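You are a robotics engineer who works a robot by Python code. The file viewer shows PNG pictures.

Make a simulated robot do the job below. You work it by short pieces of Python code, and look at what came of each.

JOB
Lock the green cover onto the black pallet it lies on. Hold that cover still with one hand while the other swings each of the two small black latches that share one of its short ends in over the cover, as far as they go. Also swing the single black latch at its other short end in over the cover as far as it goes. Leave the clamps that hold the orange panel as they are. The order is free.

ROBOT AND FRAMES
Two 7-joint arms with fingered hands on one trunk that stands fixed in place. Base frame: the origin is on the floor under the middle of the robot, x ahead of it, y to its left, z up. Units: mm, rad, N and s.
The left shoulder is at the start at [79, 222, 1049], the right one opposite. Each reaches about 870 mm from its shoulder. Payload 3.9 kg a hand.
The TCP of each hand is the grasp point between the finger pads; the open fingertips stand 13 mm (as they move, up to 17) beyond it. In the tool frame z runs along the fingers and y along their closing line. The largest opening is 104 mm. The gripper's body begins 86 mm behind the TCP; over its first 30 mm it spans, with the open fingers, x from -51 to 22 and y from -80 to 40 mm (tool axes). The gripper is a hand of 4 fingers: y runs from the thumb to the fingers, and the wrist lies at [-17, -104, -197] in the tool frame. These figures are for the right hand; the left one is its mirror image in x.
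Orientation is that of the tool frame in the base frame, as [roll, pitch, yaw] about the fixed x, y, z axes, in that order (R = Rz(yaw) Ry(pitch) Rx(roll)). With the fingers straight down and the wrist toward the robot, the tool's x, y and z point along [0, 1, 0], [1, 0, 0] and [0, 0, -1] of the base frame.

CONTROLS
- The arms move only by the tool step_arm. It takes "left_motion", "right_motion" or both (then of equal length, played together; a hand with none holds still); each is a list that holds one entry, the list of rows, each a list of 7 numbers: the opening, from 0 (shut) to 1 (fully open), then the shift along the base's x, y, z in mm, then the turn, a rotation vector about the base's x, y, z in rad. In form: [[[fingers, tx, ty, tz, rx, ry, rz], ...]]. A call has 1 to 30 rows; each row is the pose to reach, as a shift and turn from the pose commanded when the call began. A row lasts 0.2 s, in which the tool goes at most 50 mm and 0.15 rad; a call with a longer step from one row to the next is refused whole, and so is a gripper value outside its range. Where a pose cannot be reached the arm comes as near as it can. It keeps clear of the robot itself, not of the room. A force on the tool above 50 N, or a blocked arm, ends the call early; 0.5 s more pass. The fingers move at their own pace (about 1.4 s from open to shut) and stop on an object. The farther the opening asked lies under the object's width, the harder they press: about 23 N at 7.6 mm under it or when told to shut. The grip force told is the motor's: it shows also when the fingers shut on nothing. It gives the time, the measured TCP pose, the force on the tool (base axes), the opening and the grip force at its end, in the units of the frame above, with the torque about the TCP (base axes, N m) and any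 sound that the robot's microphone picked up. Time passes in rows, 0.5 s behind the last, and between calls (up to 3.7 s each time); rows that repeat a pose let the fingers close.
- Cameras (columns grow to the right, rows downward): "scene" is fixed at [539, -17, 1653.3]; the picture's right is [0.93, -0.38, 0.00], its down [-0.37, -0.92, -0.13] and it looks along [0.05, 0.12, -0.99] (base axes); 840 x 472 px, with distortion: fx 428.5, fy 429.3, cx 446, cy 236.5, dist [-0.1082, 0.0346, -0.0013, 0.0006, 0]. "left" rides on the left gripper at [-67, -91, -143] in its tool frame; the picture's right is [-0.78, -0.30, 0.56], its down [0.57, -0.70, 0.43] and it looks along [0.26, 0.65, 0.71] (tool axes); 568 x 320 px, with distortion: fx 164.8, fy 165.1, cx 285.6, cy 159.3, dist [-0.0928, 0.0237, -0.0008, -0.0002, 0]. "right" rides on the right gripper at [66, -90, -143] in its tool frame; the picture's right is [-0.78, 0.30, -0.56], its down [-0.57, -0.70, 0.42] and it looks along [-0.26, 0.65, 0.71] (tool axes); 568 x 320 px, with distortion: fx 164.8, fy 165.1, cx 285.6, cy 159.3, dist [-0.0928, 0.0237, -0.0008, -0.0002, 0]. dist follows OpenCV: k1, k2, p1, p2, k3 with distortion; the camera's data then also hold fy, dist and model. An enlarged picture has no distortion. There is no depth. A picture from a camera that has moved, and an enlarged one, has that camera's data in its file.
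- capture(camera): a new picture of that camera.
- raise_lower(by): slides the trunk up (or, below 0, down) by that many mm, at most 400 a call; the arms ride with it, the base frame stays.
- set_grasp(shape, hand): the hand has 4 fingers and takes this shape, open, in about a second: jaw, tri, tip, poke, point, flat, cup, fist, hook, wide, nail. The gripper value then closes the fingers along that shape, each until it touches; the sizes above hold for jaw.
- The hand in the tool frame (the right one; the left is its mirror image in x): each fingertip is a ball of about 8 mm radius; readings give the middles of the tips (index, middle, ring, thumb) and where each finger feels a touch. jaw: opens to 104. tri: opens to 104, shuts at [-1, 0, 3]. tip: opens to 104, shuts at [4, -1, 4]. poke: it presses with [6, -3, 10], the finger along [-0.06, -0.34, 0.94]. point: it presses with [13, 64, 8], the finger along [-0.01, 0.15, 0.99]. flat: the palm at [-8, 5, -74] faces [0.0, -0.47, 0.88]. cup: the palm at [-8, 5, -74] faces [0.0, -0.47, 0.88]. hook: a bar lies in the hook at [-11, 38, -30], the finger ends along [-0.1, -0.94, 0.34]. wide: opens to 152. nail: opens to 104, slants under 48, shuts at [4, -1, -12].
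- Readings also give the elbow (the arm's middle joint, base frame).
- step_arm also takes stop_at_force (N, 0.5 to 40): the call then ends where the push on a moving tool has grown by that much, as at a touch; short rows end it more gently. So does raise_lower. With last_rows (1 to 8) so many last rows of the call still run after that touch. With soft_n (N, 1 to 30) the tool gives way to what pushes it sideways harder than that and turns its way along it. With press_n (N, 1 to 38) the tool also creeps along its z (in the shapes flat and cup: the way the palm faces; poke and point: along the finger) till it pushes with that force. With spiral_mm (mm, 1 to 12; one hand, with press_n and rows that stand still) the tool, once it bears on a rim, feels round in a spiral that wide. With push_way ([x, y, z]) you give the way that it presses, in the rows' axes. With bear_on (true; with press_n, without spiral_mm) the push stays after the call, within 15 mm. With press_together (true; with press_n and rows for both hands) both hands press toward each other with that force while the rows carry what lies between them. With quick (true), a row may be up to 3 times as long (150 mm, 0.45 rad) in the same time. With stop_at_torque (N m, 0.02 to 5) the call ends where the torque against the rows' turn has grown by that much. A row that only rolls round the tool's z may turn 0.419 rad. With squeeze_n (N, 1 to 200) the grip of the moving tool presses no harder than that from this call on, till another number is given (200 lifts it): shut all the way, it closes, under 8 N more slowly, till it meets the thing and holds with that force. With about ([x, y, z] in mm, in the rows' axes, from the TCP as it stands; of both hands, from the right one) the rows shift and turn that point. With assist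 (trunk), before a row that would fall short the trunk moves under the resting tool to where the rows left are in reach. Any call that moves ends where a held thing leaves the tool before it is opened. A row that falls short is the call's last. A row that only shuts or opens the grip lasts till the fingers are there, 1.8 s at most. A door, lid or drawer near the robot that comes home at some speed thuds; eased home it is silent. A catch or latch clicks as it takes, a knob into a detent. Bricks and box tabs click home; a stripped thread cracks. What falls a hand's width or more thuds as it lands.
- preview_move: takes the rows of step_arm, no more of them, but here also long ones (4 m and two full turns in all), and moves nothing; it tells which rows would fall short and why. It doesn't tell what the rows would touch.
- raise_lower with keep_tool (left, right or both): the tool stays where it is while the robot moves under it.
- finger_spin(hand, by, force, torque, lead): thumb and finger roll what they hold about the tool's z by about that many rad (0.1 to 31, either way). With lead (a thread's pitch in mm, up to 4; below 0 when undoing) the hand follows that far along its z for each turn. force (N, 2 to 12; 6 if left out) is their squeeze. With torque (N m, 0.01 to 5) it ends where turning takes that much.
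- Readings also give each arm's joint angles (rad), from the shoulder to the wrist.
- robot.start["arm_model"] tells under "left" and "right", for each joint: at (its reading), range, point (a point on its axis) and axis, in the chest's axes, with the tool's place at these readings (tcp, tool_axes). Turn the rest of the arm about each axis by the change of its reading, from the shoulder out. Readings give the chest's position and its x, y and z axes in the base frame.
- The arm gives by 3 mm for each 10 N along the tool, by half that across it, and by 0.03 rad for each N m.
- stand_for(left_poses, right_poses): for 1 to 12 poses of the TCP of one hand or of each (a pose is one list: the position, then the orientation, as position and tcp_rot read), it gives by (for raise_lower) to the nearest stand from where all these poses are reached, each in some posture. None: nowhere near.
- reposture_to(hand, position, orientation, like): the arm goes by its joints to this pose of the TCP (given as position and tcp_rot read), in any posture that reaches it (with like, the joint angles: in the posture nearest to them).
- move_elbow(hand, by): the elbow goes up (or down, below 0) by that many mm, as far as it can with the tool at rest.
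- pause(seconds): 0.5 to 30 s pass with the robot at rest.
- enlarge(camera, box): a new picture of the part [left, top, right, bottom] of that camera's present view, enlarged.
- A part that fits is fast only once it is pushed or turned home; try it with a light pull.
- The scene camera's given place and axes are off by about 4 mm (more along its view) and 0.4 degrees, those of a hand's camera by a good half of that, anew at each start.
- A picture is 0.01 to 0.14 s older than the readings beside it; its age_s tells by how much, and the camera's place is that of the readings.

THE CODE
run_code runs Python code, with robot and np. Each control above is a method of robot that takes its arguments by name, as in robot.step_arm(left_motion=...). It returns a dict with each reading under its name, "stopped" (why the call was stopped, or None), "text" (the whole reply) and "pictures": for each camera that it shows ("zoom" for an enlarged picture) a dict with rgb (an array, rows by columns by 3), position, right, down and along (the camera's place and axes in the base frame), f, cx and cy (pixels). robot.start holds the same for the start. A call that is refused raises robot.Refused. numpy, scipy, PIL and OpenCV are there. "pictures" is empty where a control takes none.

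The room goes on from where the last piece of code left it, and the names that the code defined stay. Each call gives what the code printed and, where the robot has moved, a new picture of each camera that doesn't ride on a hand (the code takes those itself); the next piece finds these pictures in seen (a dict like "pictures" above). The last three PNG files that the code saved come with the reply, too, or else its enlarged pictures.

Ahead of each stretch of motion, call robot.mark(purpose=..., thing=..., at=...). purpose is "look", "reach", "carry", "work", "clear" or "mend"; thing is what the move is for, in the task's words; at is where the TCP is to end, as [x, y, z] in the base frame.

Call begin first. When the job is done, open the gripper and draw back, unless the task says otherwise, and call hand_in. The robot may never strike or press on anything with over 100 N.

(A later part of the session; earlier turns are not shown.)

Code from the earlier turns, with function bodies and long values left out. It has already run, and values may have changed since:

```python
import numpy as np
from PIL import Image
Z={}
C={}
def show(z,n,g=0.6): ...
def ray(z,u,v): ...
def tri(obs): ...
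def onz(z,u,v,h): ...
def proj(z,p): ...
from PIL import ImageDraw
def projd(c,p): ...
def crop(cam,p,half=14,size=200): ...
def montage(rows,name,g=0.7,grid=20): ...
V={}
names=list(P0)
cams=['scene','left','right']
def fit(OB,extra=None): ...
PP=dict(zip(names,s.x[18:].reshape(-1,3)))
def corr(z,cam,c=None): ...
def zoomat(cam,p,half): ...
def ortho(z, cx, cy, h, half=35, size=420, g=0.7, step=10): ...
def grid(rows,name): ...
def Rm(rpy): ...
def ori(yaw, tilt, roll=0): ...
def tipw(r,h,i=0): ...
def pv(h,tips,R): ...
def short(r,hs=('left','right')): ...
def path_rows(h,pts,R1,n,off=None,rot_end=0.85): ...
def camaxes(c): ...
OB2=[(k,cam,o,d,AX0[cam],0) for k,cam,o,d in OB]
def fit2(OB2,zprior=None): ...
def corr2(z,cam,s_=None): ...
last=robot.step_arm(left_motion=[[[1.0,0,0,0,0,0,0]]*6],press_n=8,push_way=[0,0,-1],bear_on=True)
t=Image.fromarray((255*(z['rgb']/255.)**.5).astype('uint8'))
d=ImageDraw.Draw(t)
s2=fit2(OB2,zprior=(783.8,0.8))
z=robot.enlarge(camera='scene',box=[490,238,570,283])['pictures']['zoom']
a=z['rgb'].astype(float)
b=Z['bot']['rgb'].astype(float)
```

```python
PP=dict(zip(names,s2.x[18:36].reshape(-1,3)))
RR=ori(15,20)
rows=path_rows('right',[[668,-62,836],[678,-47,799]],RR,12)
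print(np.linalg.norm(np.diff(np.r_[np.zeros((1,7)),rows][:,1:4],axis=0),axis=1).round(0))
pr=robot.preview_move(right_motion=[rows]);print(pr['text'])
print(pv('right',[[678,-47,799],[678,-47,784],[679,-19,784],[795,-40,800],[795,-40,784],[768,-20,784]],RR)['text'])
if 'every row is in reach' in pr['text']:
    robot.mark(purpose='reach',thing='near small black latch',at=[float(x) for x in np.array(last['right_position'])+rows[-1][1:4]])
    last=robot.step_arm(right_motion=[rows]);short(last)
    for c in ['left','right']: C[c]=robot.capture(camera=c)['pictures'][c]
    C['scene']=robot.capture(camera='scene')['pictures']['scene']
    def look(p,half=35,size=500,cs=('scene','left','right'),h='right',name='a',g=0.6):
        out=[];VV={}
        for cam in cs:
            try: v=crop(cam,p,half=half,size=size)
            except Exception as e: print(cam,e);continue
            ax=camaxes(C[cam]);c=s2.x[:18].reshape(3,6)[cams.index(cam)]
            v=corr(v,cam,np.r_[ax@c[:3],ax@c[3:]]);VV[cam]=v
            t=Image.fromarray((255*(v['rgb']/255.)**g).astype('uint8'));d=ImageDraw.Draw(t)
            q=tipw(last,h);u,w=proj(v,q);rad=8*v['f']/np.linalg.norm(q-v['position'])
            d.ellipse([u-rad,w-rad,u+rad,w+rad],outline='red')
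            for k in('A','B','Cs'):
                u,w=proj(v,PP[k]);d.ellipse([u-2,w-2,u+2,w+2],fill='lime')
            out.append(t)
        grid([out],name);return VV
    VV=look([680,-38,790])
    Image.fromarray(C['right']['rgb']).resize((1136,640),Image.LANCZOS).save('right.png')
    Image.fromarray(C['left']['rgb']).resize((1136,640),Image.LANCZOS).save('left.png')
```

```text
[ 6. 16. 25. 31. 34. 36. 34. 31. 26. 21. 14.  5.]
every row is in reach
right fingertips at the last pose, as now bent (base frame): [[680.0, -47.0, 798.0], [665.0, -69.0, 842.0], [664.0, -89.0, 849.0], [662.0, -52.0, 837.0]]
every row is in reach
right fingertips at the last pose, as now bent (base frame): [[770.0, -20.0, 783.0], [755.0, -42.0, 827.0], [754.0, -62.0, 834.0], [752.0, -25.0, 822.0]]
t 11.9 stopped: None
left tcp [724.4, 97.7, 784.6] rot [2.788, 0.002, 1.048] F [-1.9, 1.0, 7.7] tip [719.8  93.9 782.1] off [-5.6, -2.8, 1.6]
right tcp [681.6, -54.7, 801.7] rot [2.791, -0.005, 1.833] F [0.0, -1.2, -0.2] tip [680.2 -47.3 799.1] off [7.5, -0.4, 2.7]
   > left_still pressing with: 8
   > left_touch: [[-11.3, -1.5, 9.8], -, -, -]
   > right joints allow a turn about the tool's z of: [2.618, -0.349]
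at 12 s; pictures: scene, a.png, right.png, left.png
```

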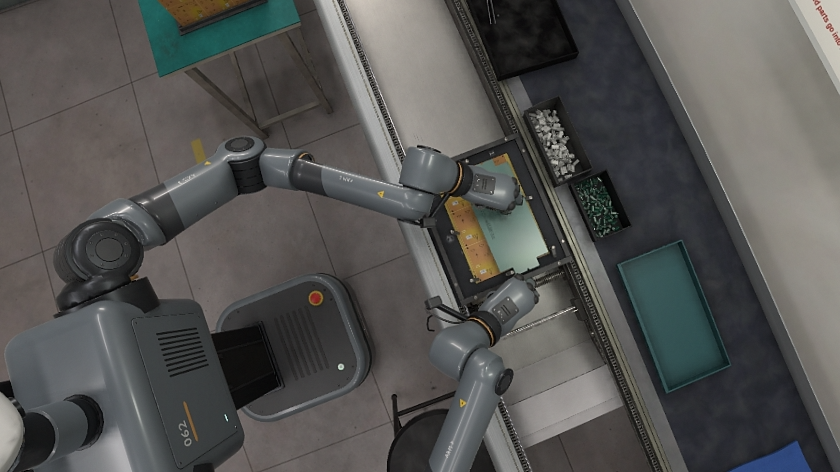

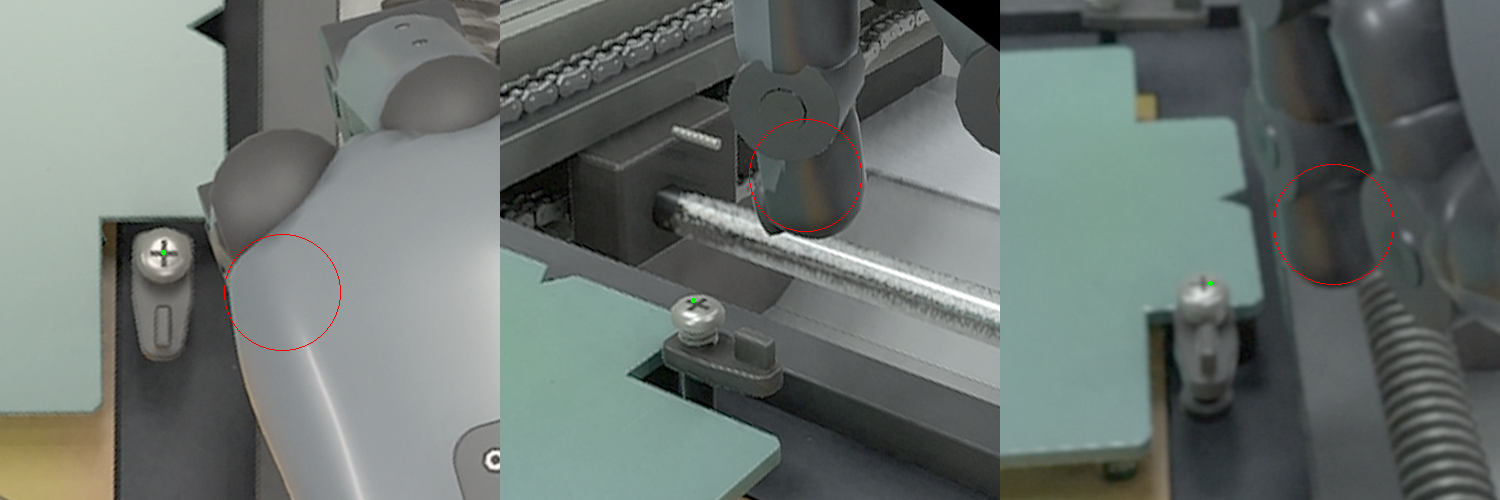

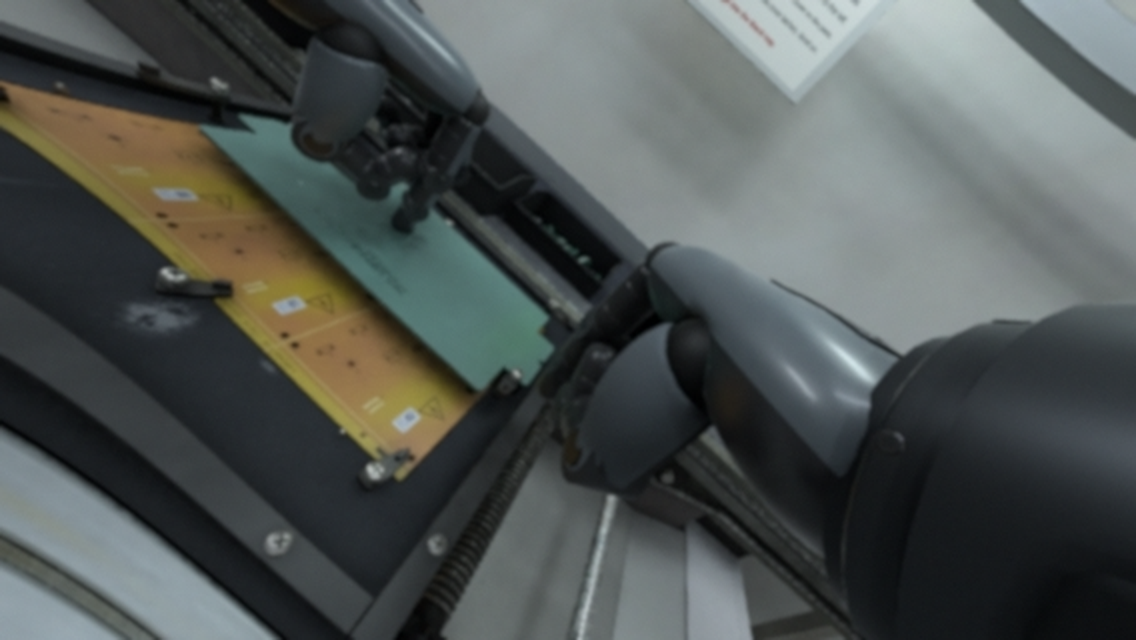

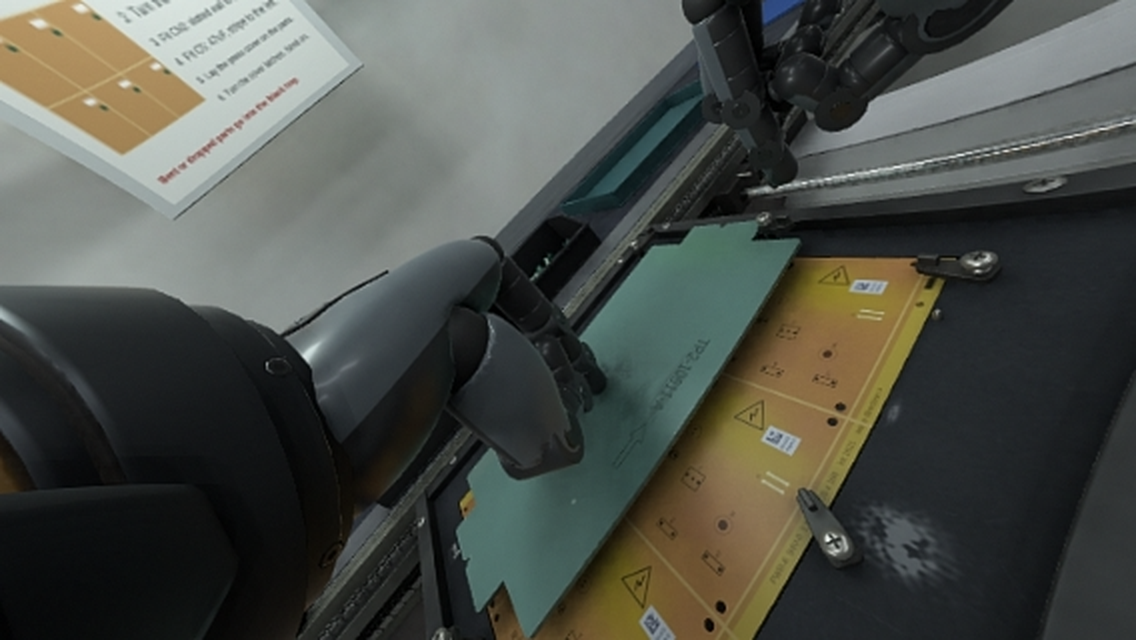

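```python
def rel_rows(h,pts):
    t0=tipw(last,h);return [[1.0,*map(float,np.array(p)-t0),0,0,0] for p in pts]
def arc(c,rad,a0,a1,n,z):
    rad=np.broadcast_to(rad,(2,))
    return [[c[0]+r_*np.cos(np.radians(a)),c[1]+r_*np.sin(np.radians(a)),z] for a,r_ in zip(np.linspace(a0,a1,n),np.linspace(rad[0],rad[1],n))]
def endtcp(h,rows): return [round(float(x),1) for x in np.array(last[h+'_position'])+rows[-1][1:4]]
ZP=784.2
t0=tipw(last,'right');g=np.array([679,-45.5,ZP])
rows=rel_rows('right',[t0+(g-t0)*e for e in(.2,.55,.85,1)])
robot.mark(purpose='reach',thing='near small black latch',at=endtcp('right',rows))
last=robot.step_arm(right_motion=[rows],stop_at_force=4);short(last)
if last['stopped'] is None and abs(tipw(last,'right')[2]-ZP)<1.5:
    rows=rel_rows('right',arc(PP['A'],15.5,228,126,12,ZP))
    robot.mark(purpose='work',thing='near small black latch',at=endtcp('right',rows))
    last=robot.step_arm(right_motion=[rows],stop_at_force=5);short(last)
def snap():
    for c in cams: C[c]=robot.capture(camera=c)['pictures'][c]
snap();VV=look([684,-26,782])
```

```text
t 14.0 stopped: None
left tcp [724.8, 98.5, 784.5] rot [2.788, 0.002, 1.046] F [-1.5, -0.4, 8.7] tip [720.   93.1 782.1] off [-7.1, -2.2, 1.8]
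right tcp [680.8, -51.2, 785.9] rot [2.791, -0.005, 1.833] F [0.2, -0.5, 0.7] tip [679.4 -43.8 783.3] off [7.5, -0.4, 2.7]
   > left_still pressing with: 8
   > left_touch: [[-10.6, -0.1, 12.0], -, -, -]
   > right joints allow a turn about the tool's z of: [2.618, -0.349]
t 16.8 stopped: None
left tcp [726.6, 97.8, 785.4] rot [2.786, 0.002, 1.048] F [0.8, -1.5, 8.0] tip [717.8  96.2 782.9] off [-5.8, -7.3, 0.0]
right tcp [679.9, -26.3, 786.2] rot [2.791, -0.005, 1.835] F [-1.1, 0.6, 0.4] tip [678.5 -18.9 783.6] off [7.5, -0.4, 2.7]
   > left_still pressing with: 8
   > left_touch: [[-10.9, -6.1, 9.0], -, -, -]
   > right_touch: [[2.3, 5.1, 10.4], -, -, -]
   > right joints allow a turn about the tool's z of: [2.443, -0.349]
at 17 s; pictures: scene, a.png
```

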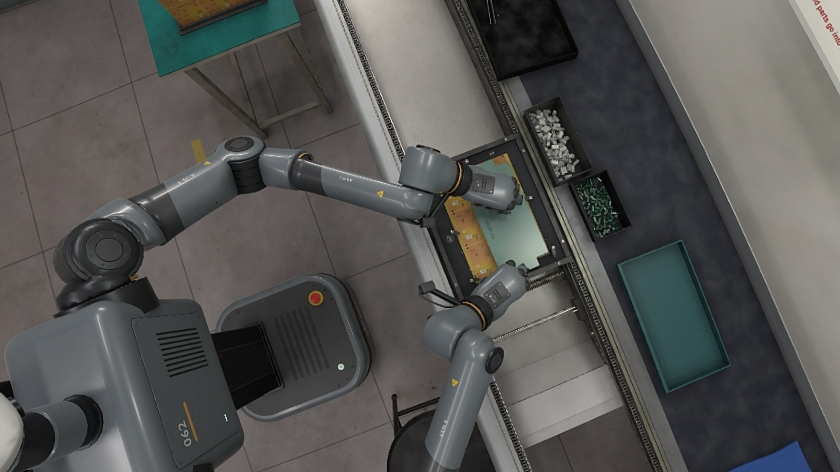

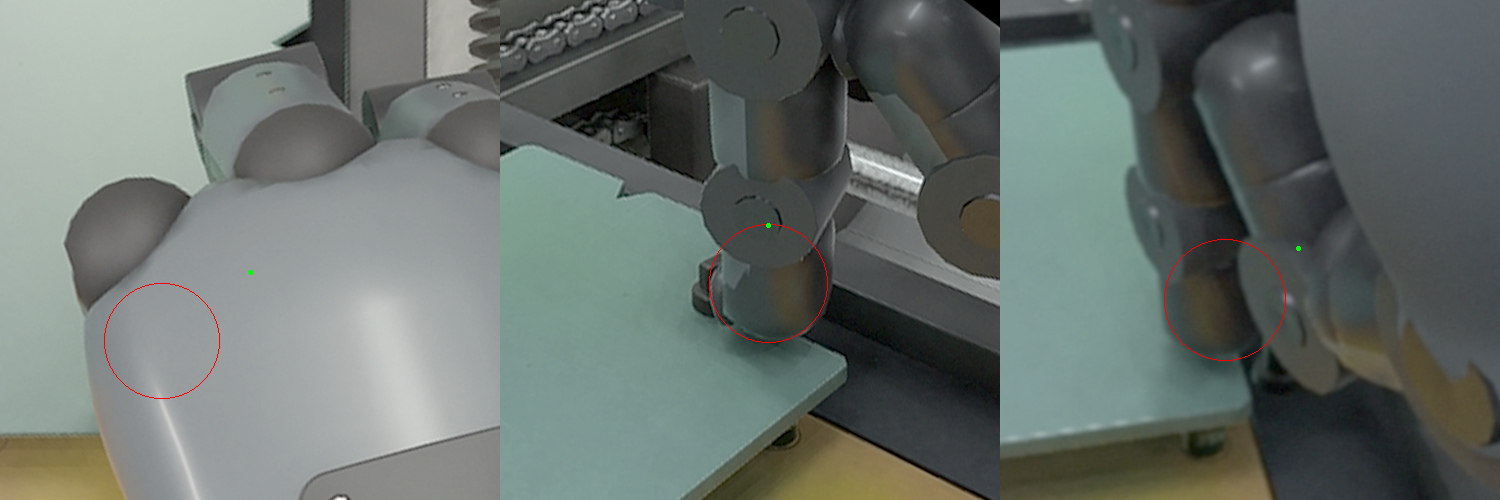

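```python
rows=rel_rows('right',arc(PP['A'],15.5,122,92,7,783.8))
robot.mark(purpose='work',thing='near small black latch',at=endtcp('right',rows))
last=robot.step_arm(right_motion=[rows],stop_at_force=3.5);short(last)
snap();VV=look([688,-22,782],half=28)
```

```text
t 18.6 stopped: stopped in row 7 (right hand): the force on the tool changed by as much as was asked; the commanded pose now lies on the row's line, as far along as the tool got
left tcp [726.1, 98.1, 785.4] rot [2.788, 0.0, 1.047] F [1.2, -0.9, 7.6] tip [716.3  96.5 782.7] off [-6.3, -8.1, -0.1]
right tcp [683.5, -24.0, 788.3] rot [2.791, -0.005, 1.833] F [-2.4, 0.0, 0.4] tip [681.2 -17.1 785.4] off [7.2, -1.4, 2.6]
   > left_still pressing with: 8
   > left_touch: [[-10.7, -7.1, 7.6], -, -, -]
   > right_touch: [[1.6, 4.0, 7.2], -, -, -]
   > right joints allow a turn about the tool's z of: [2.269, -0.349]
   > stopped in row 7 (right hand): the force on the tool changed by as much as was asked; the commanded pose now lies on the row's line, as far along as the tool got
at 19 s; pictures: scene, a.png
```

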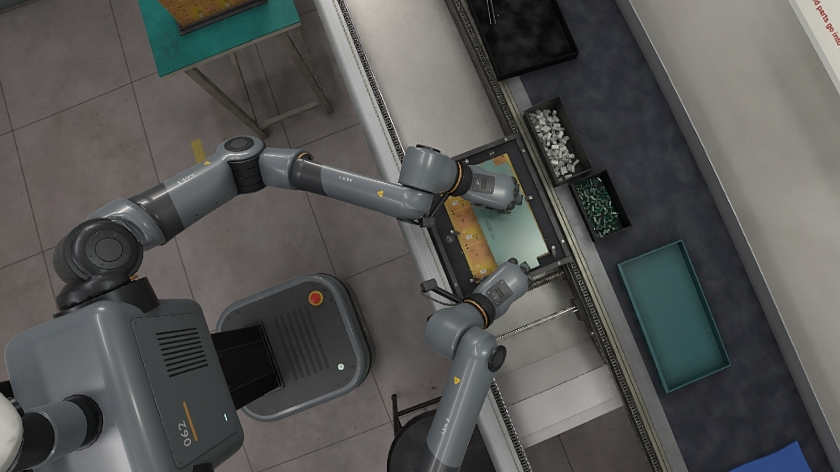

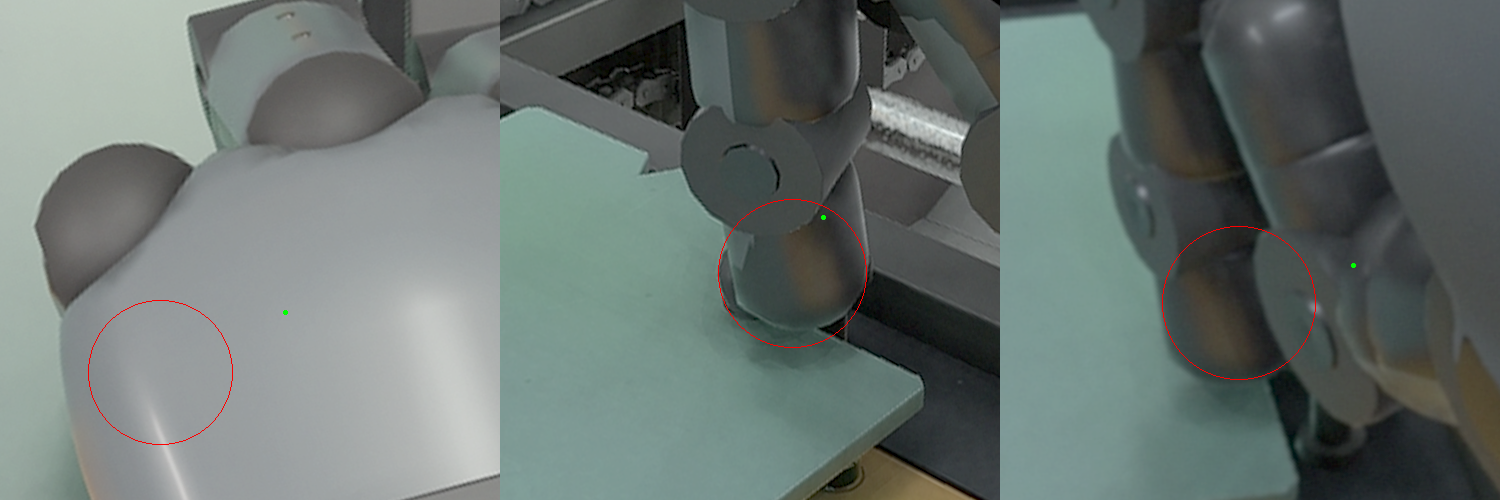

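```python
def touchw(h):
    import re
    m=re.search(h+r'_touch: \[\[([^\]]*)\]',last['text'])
    return None if not m else (np.array(last[h+'_position'])+Rm(last[h+'_tcp_rot']).apply([float(x) for x in m.group(1).split(',')])).round(1)
print(touchw('right'),touchw('left'))
v=VV['left'];t=Image.fromarray((255*(v['rgb']/255.)**.5).astype('uint8')).resize((1000,1000),Image.LANCZOS);d=ImageDraw.Draw(t)
for a in (100,90,80,70,60,50):
    p=[PP['A'][0]+15.2*np.cos(np.radians(a)),PP['A'][1]+15.2*np.sin(np.radians(a)),777];u,w=proj(v,p)*2
    d.ellipse([u-2,w-2,u+2,w+2],fill='red');d.text((u-6,w+4),str(a),fill='yellow')
t.save('a.png')
```

```text
[689.1 -20.8 782.9] [717.3  90.8 775.8]
at 19 s; pictures: a.png
```

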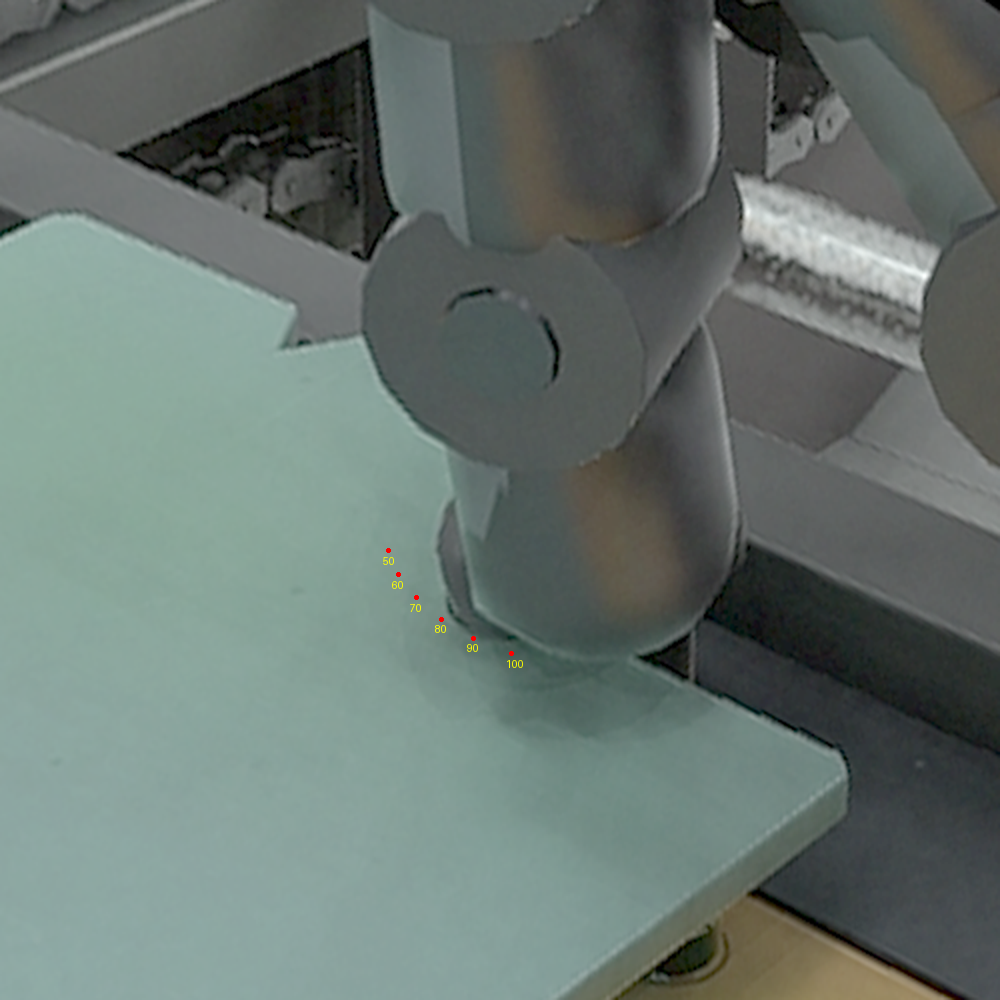

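```python
t0=tipw(last,'right')
rows=path_rows('right',[t0+[-3,0,3],t0+[-2,-1,13],[700,-22,804],[780,-31,804],[799.5,-32,796]],None,12)
print(np.array(rows)[:,1:4].round(0).tolist())
pr=robot.preview_move(right_motion=[rows]);print(pr['text'])
if 'every row is in reach' in pr['text']:
    robot.mark(purpose='reach',thing='far small black latch',at=endtcp('right',rows))
    last=robot.step_arm(right_motion=[rows]);short(last)
    snap();VV=look([788,-26,785],half=32);VA=look([688,-24,780],half=22,name='b')
```

```text
[[-2.0, 0.0, 2.0], [-3.0, -0.0, 8.0], [1.0, -2.0, 15.0], [17.0, -5.0, 19.0], [33.0, -7.0, 19.0], [51.0, -9.0, 19.0], [69.0, -11.0, 19.0], [86.0, -13.0, 19.0], [100.0, -14.0, 19.0], [110.0, -14.0, 15.0], [116.0, -15.0, 12.0], [118.0, -15.0, 11.0]]
every row is in reach
right fingertips at the last pose, as now bent (base frame): [[800.0, -32.0, 795.0], [787.0, -54.0, 838.0], [786.0, -74.0, 846.0], [784.0, -37.0, 834.0]]
t 21.5 stopped: None
left tcp [726.8, 97.8, 785.1] rot [2.788, 0.002, 1.048] F [2.3, -1.8, 8.2] tip [717.   97.  782.9] off [-5.6, -8.3, -0.7]
right tcp [802.4, -39.2, 796.4] rot [2.791, -0.005, 1.833] F [0.1, 0.1, 0.1] tip [801.  -32.8 794.1] off [6.5, -0.5, 2.3]
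   > left_still pressing with: 8
   > left_touch: [[-10.4, -9.0, 8.0], -, -, -]
   > right joints allow a turn about the tool's z of: [1.222, 0.0]
at 21 s; pictures: scene, a.png, b.png
```

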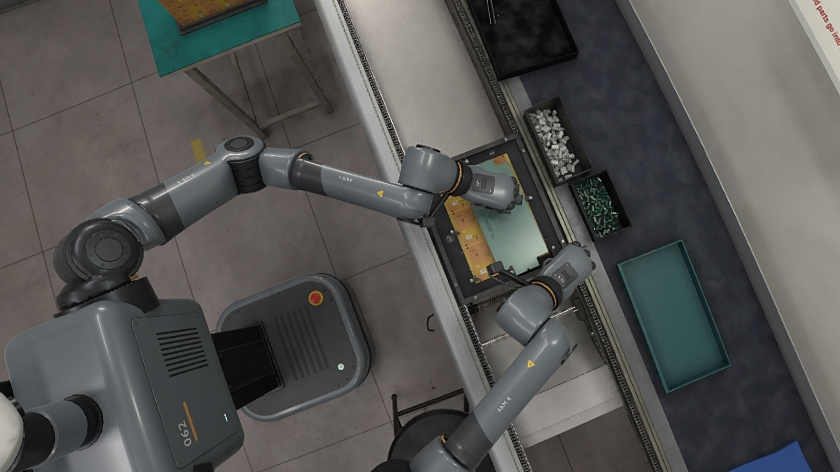

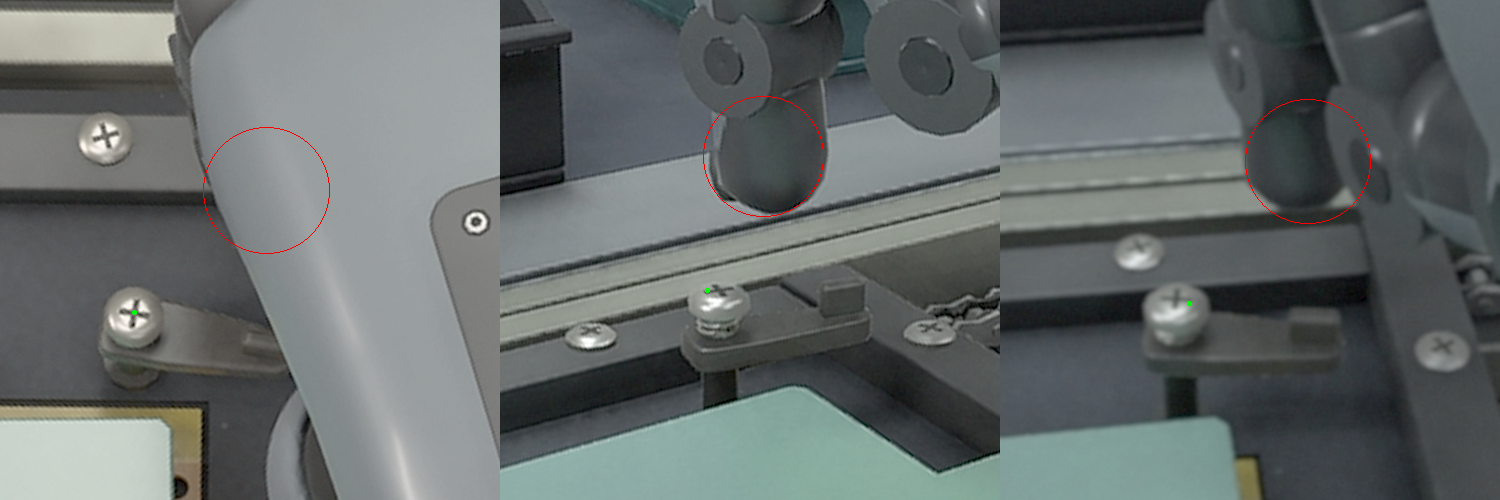

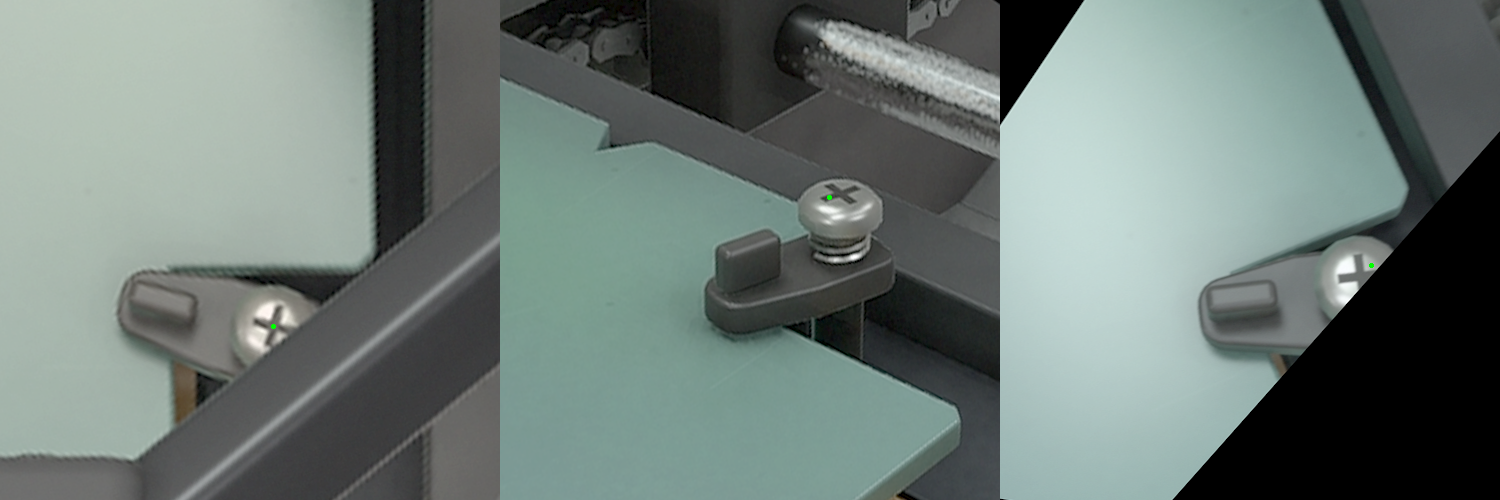

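```python
ZP=783.8
t0=tipw(last,'right');g=np.array([799,-32.5,ZP])
rows=rel_rows('right',[t0+(g-t0)*e for e in(.35,.8,1)])
robot.mark(purpose='reach',thing='far small black latch',at=endtcp('right',rows))
last=robot.step_arm(right_motion=[rows],stop_at_force=4);short(last)
if last['stopped'] is None and abs(tipw(last,'right')[2]-ZP)<1.8:
    pts=arc(PP['B'],[19,18.6],-64,-148,10,ZP)+arc(PP['B'],18.6,-154,-194,9,ZP)
    rows=rel_rows('right',pts)
    robot.mark(purpose='work',thing='far small black latch',at=endtcp('right',rows[:15]))
    last=robot.step_arm(right_motion=[rows],stop_at_force=4);short(last);print(touchw('right'))
snap();VV=look([778,-16,781],half=28)
```

```text
t 22.4 stopped: None
left tcp [726.1, 98.2, 785.3] rot [2.789, 0.002, 1.05] F [1.2, 0.1, 8.4] tip [716.6  96.6 783.5] off [-6.1, -7.6, -0.9]
right tcp [800.7, -36.5, 787.7] rot [2.791, -0.003, 1.835] F [0.4, -0.2, 0.0] tip [799.3 -30.1 785.4] off [6.5, -0.5, 2.3]
   > left_still pressing with: 8
   > left_touch: [[-10.0, -7.7, 8.2], -, -, -]
   > right joints allow a turn about the tool's z of: [1.222, 0.0]
t 26.6 stopped: stopped in row 18 (right hand): the force on the tool changed by as much as was asked; the commanded pose now lies on the row's line, as far along as the tool got
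left tcp [725.0, 98.8, 783.9] rot [2.789, 0.0, 1.051] F [-2.1, 1.9, 9.4] tip [715.5  97.2 782.1] off [-6.1, -7.6, -0.9]
right tcp [770.1, -26.9, 785.3] rot [2.791, -0.003, 1.835] F [-0.4, -2.8, -1.0] tip [768.6 -21.1 783.3] off [6.0, -0.6, 1.9]
   > left_still pressing with: 8
   > left_touch: [[-9.6, -8.1, 7.8], -, -, -]
   > right_touch: [[10.6, 2.7, 8.4], -, -, -]
   > right joints allow a turn about the tool's z of: [1.396, -0.175]
   > stopped in row 18 (right hand): the force on the tool changed by as much as was asked; the commanded pose now lies on the row's line, as far along as the tool got
[772.6 -15.2 778.4]
at 27 s; pictures: scene, a.png
```

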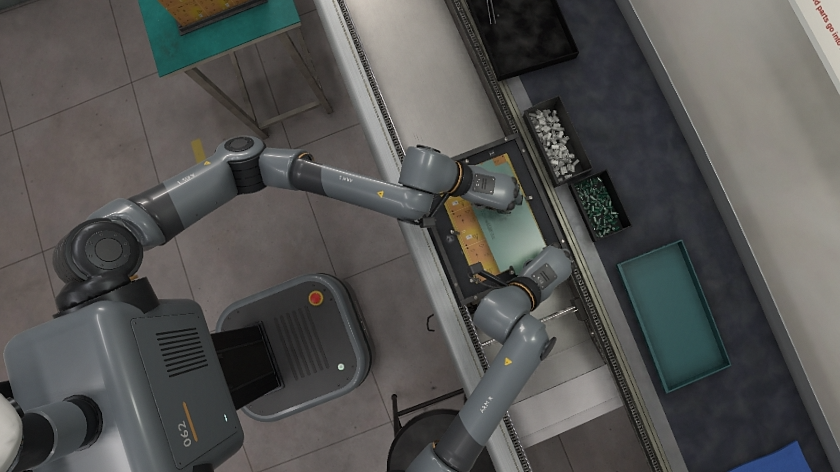

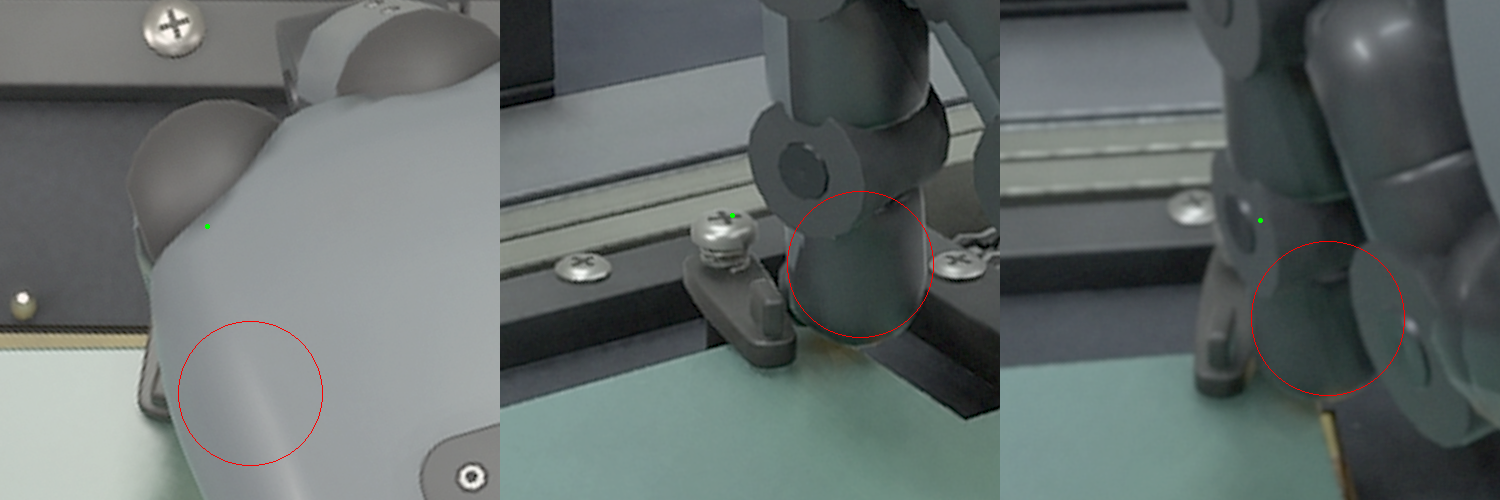

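```python
t0=tipw(last,'right')
rows=path_rows('right',[t0+[-1,-4,3],t0+[-3,-10,20],[735,-70,850],[610,-200,920]],ori(5,12),12)
print(np.array(rows)[:,1:4].round(0).tolist())
pr=robot.preview_move(right_motion=[rows]);print(pr['text'])
if 'every row is in reach' in pr['text']:
    robot.mark(purpose='clear',thing='far small black latch',at=endtcp('right',rows))
    last=robot.step_arm(right_motion=[rows]);short(last)
    snap()
    cen={'A':(688,-25),'B':(780,-15),'C':(688,208)}
    def orth_all(cs=('scene','left'),h=778.5,half=28):
        out=[]
        for cam in cs:
            row=[]
            for k,c in cen.items():
                try: row.append(ortho(corr2(zoomat(cam,[*c,h],half),cam),*c,h,half=half))
                except Exception as e: row.append(Image.new('RGB',(420,420)))
            out.append(row)
        grid(out,'o1')
    orth_all()
```

```text
[[-1.0, -4.0, 3.0], [-3.0, -9.0, 16.0], [-8.0, -19.0, 35.0], [-23.0, -36.0, 55.0], [-41.0, -58.0, 74.0], [-62.0, -81.0, 91.0], [-84.0, -105.0, 107.0], [-107.0, -128.0, 120.0], [-128.0, -149.0, 129.0], [-145.0, -165.0, 134.0], [-156.0, -175.0, 136.0], [-159.0, -179.0, 137.0]]
every row is in reach
right fingertips at the last pose, as now bent (base frame): [[610.0, -199.0, 919.0], [599.0, -218.0, 966.0], [595.0, -237.0, 974.0], [598.0, -200.0, 961.0]]
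t 29.5 stopped: None
left tcp [725.3, 98.4, 783.7] rot [2.789, 0.0, 1.051] F [1.1, 1.0, 6.7] tip [715.8  96.8 781.9] off [-6.1, -7.6, -0.9]
right tcp [610.0, -205.7, 922.3] rot [2.932, 0.0, 1.658] F [-0.7, 0.5, 0.3] tip [ 609.7 -198.7  919.8] off [7.0, -0.2, 2.5]
   > left_still pressing with: 8
   > left_touch: [[-9.5, -7.7, 7.6], -, -, -]
   > right joints allow a turn about the tool's z of: [5.76, -0.349]
at 29 s; pictures: scene, o1.png
```

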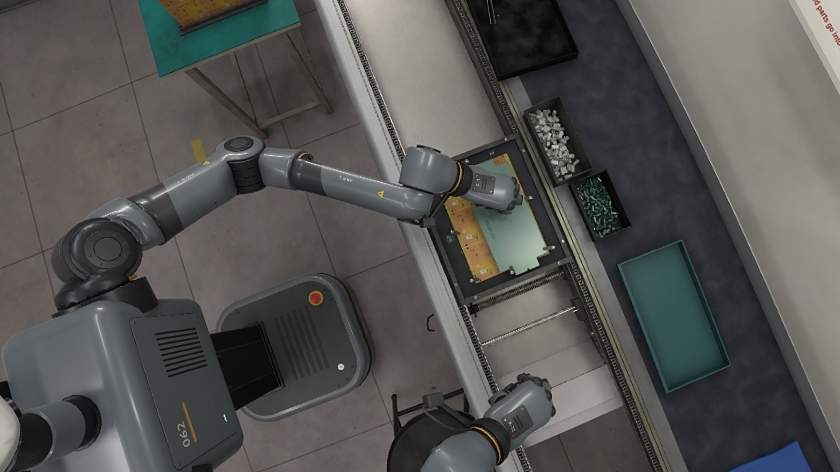

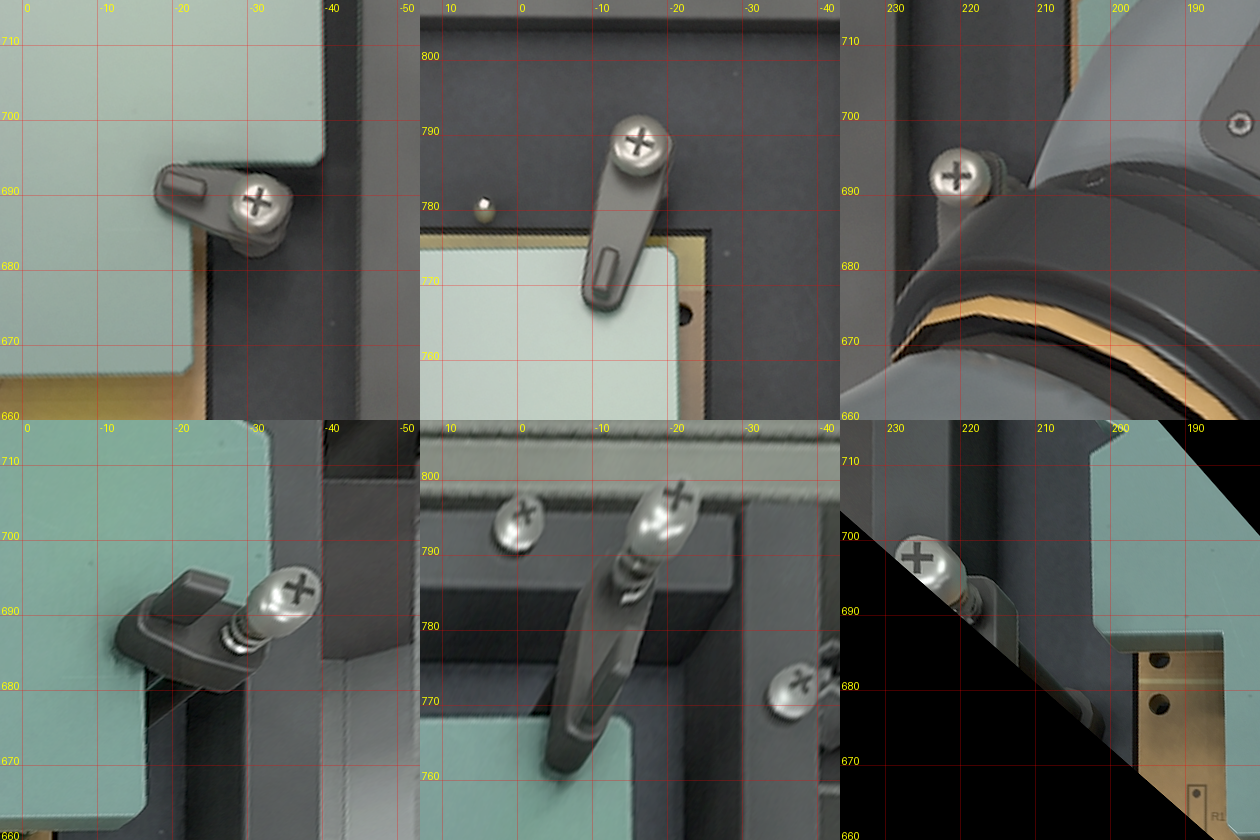

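```python
offL=[-7.0,-0.4,2.5]
p0=np.array(last['left_position']);Rc=Rm(last['left_tcp_rot']);t0=p0+Rc.apply(offL)
rows=path_rows('left',[t0+[0,1,12],t0+[-10,25,28],[675,212,808],[667,234.5,799]],None,12,off=offL)
print(np.array(rows)[:,1:4].round(0).tolist())
pr=robot.preview_move(left_motion=[rows]);print(pr['text'])
if 'every row is in reach' in pr['text']:
    robot.mark(purpose='reach',thing='single black latch',at=endtcp('left',rows))
    last=robot.step_arm(left_motion=[rows]);short(last)
    snap();VV=look([675,222,785],half=36,h='left')
```

```text
[[0.0, 0.0, 3.0], [0.0, 1.0, 12.0], [-3.0, 8.0, 21.0], [-10.0, 25.0, 28.0], [-17.0, 43.0, 28.0], [-26.0, 64.0, 28.0], [-34.0, 85.0, 28.0], [-41.0, 104.0, 27.0], [-47.0, 120.0, 27.0], [-52.0, 132.0, 23.0], [-54.0, 140.0, 19.0], [-55.0, 142.0, 18.0]]
every row is in reach
left fingertips at the last pose, as now bent (base frame): [[660.0, 240.0, 794.0], [659.0, 260.0, 838.0], [663.0, 280.0, 844.0], [652.0, 244.0, 833.0]]
t 32.4 stopped: None
left tcp [668.6, 241.9, 795.8] rot [2.798, 0.001, 1.051] F [-0.2, -0.2, -0.5] tip [666.3 234.8 793.1] off [-7.3, 0.5, 3.1]
right tcp [612.5, -205.1, 921.9] rot [2.934, 0.002, 1.656] F [0.0, -1.0, -1.0] tip [ 612.2 -198.1  919.4] off [7.0, -0.2, 2.5]
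   > left joints allow a turn about the tool's z of: [2.967, -3.665]
at 32 s; pictures: scene, a.png
```

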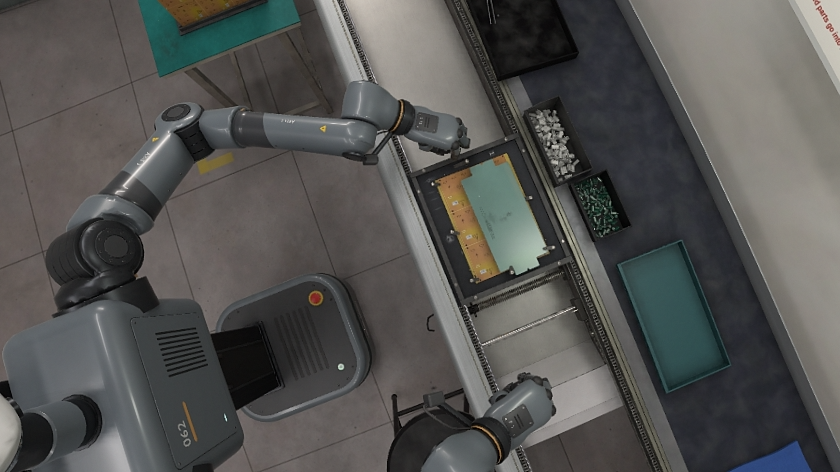

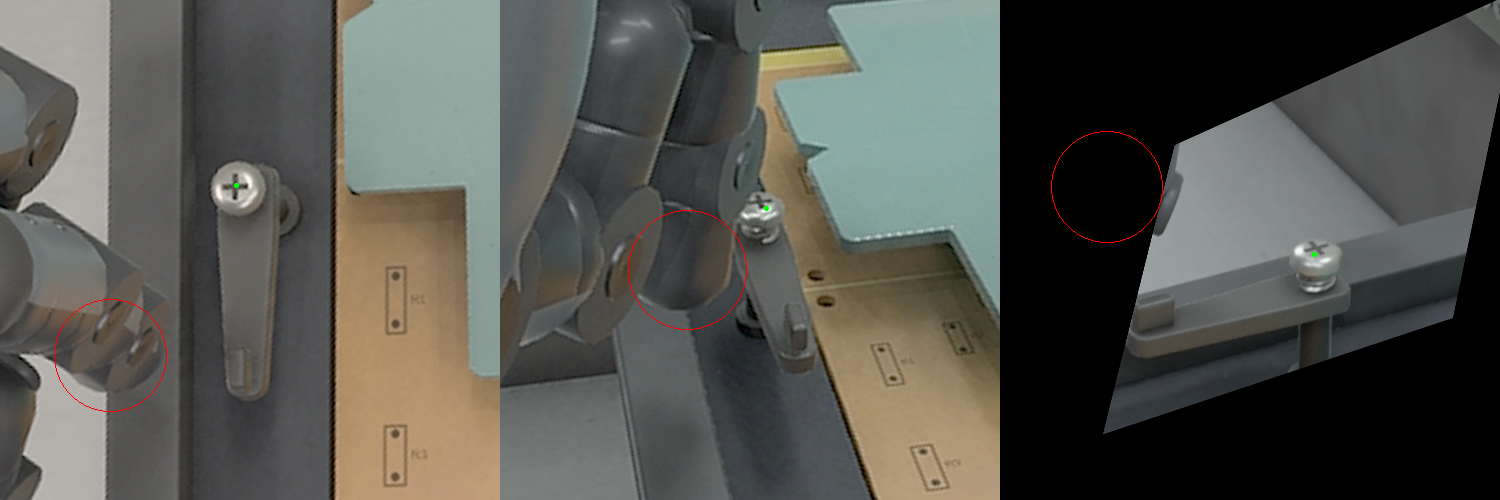

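```python
ZP=783.9
t0=tipw(last,'left');g=np.array([667,233.5,ZP])
rows=rel_rows('left',[t0+(g-t0)*e for e in(.35,.8,1)])
robot.mark(purpose='reach',thing='single black latch',at=endtcp('left',rows))
last=robot.step_arm(left_motion=[rows],stop_at_force=4);short(last,('left',))
if last['stopped'] is None and abs(tipw(last,'left')[2]-ZP)<1.8:
    pts=arc(PP['Cs'],[27.5,26.7],156,246,12,ZP)+arc(PP['Cs'],26.7,251,285,9,ZP)
    rows=rel_rows('left',pts)
    robot.mark(purpose='work',thing='single black latch',at=endtcp('left',rows[:16]))
    last=robot.step_arm(left_motion=[rows],stop_at_force=4);short(last,('left',));print(touchw('left'))
snap();VV=look([692,203,781],half=32,h='left')
```

```text
t 33.4 stopped: None
left tcp [669.6, 240.7, 786.4] rot [2.798, 0.001, 1.051] F [0.4, 0.0, -0.4] tip [667.3 233.6 783.7] off [-7.3, 0.5, 3.1]
   > left joints allow a turn about the tool's z of: [2.967, -3.665]
t 38.1 stopped: None
left tcp [702.1, 199.4, 787.4] rot [2.798, 0.001, 1.051] F [0.5, -0.5, 0.6] tip [699.8 192.3 784.7] off [-7.3, 0.5, 3.1]
   > left joints allow a turn about the tool's z of: [1.745, -3.142]
None
at 38 s; pictures: scene, a.png
```

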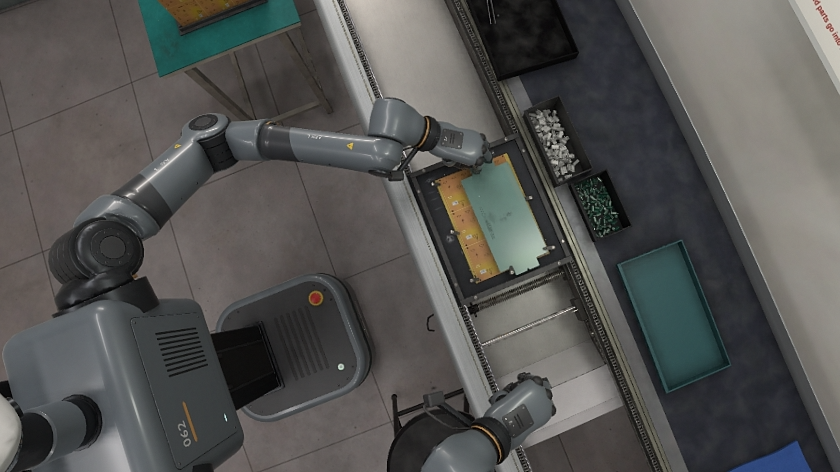

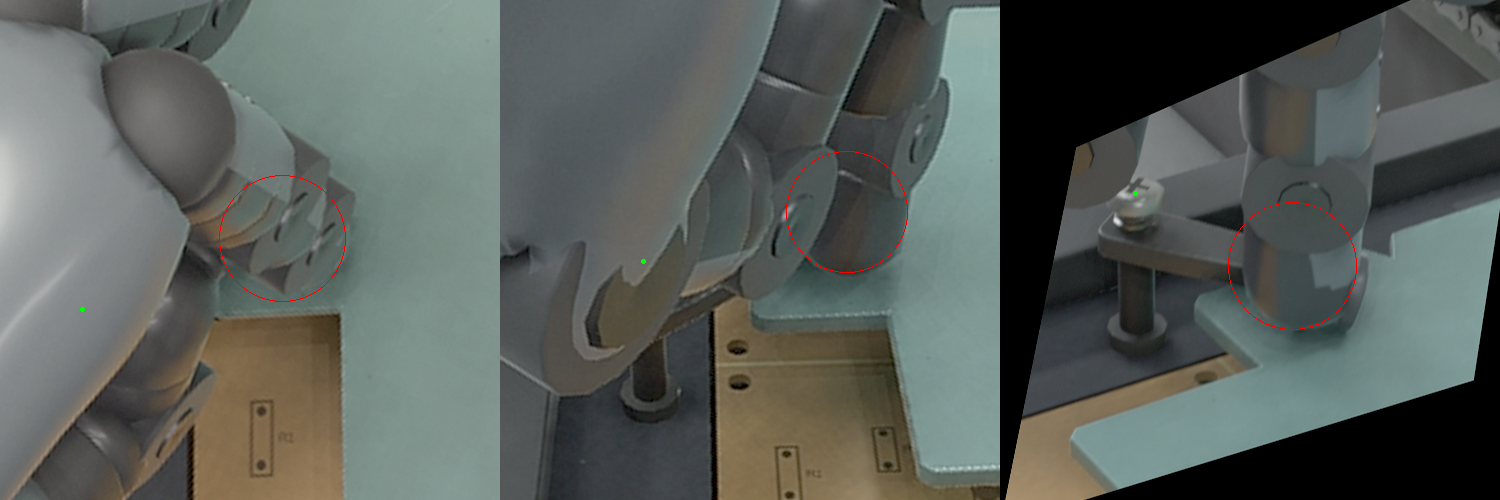

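```python
a=ortho(corr2(zoomat('right',[700,203,778],35),'right'),700,203,778,half=30,size=700)
v=VV['right'];t=Image.fromarray((255*(v['rgb']/255.)**.5).astype('uint8')).resize((700,700),Image.LANCZOS);d=ImageDraw.Draw(t)
for an in (280,290,300,310,320,330):
    p=[PP['Cs'][0]+30.3*np.cos(np.radians(an)),PP['Cs'][1]+30.3*np.sin(np.radians(an)),777];u,w=proj(v,p)*1.4
    d.ellipse([u-2,w-2,u+2,w+2],fill='red');d.text((u+4,w-4),str(an),fill='yellow')
grid([[a,t]],'a')
```

```text
at 38 s; pictures: a.png
```

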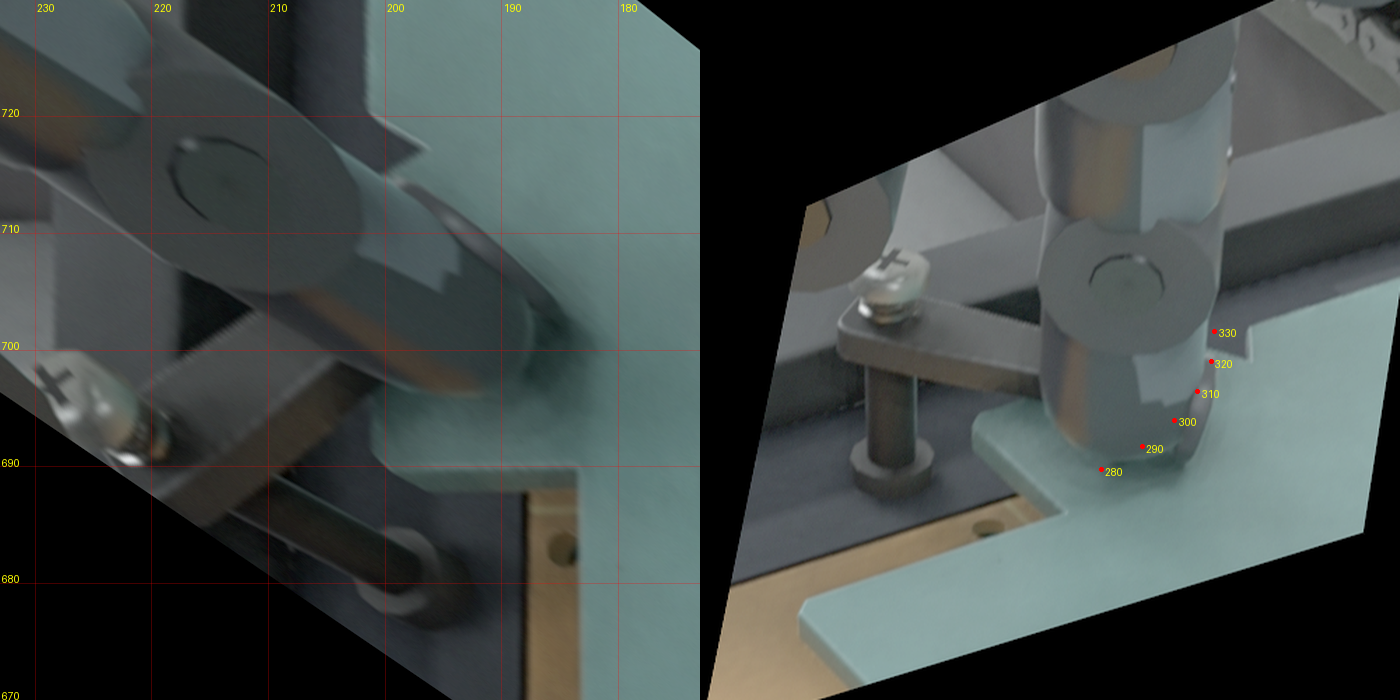

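```python
rows=rel_rows('left',arc(PP['Cs'],[27.3,26.7],290,308,7,784.0))
robot.mark(purpose='work',thing='single black latch',at=endtcp('left',rows))
last=robot.step_arm(left_motion=[rows],stop_at_force=4);short(last,('left',));print(touchw('left'))
snap();VV=look([700,203,781],half=32,h='left')
a=ortho(corr2(zoomat('right',[700,203,778],35),'right'),700,203,778,half=30,size=700);a.save('b.png')
```

```text
t 40.4 stopped: stopped in row 7 (left hand): the force on the tool changed by as much as was asked; the commanded pose now lies on the row's line, as far along as the tool got
left tcp [708.6, 203.9, 786.6] rot [2.798, 0.001, 1.051] F [-2.3, -1.0, -0.3] tip [706.3 196.8 783.9] off [-7.3, 0.5, 3.1]
   > left_touch: [[-1.0, -0.4, 4.0], -, -, -]
   > left joints allow a turn about the tool's z of: [1.571, -2.967]
   > stopped in row 7 (left hand): the force on the tool changed by as much as was asked; the commanded pose now lies on the row's line, as far along as the tool got
[708.9 202.5 782.7]
at 40 s; pictures: scene, a.png, b.png
```

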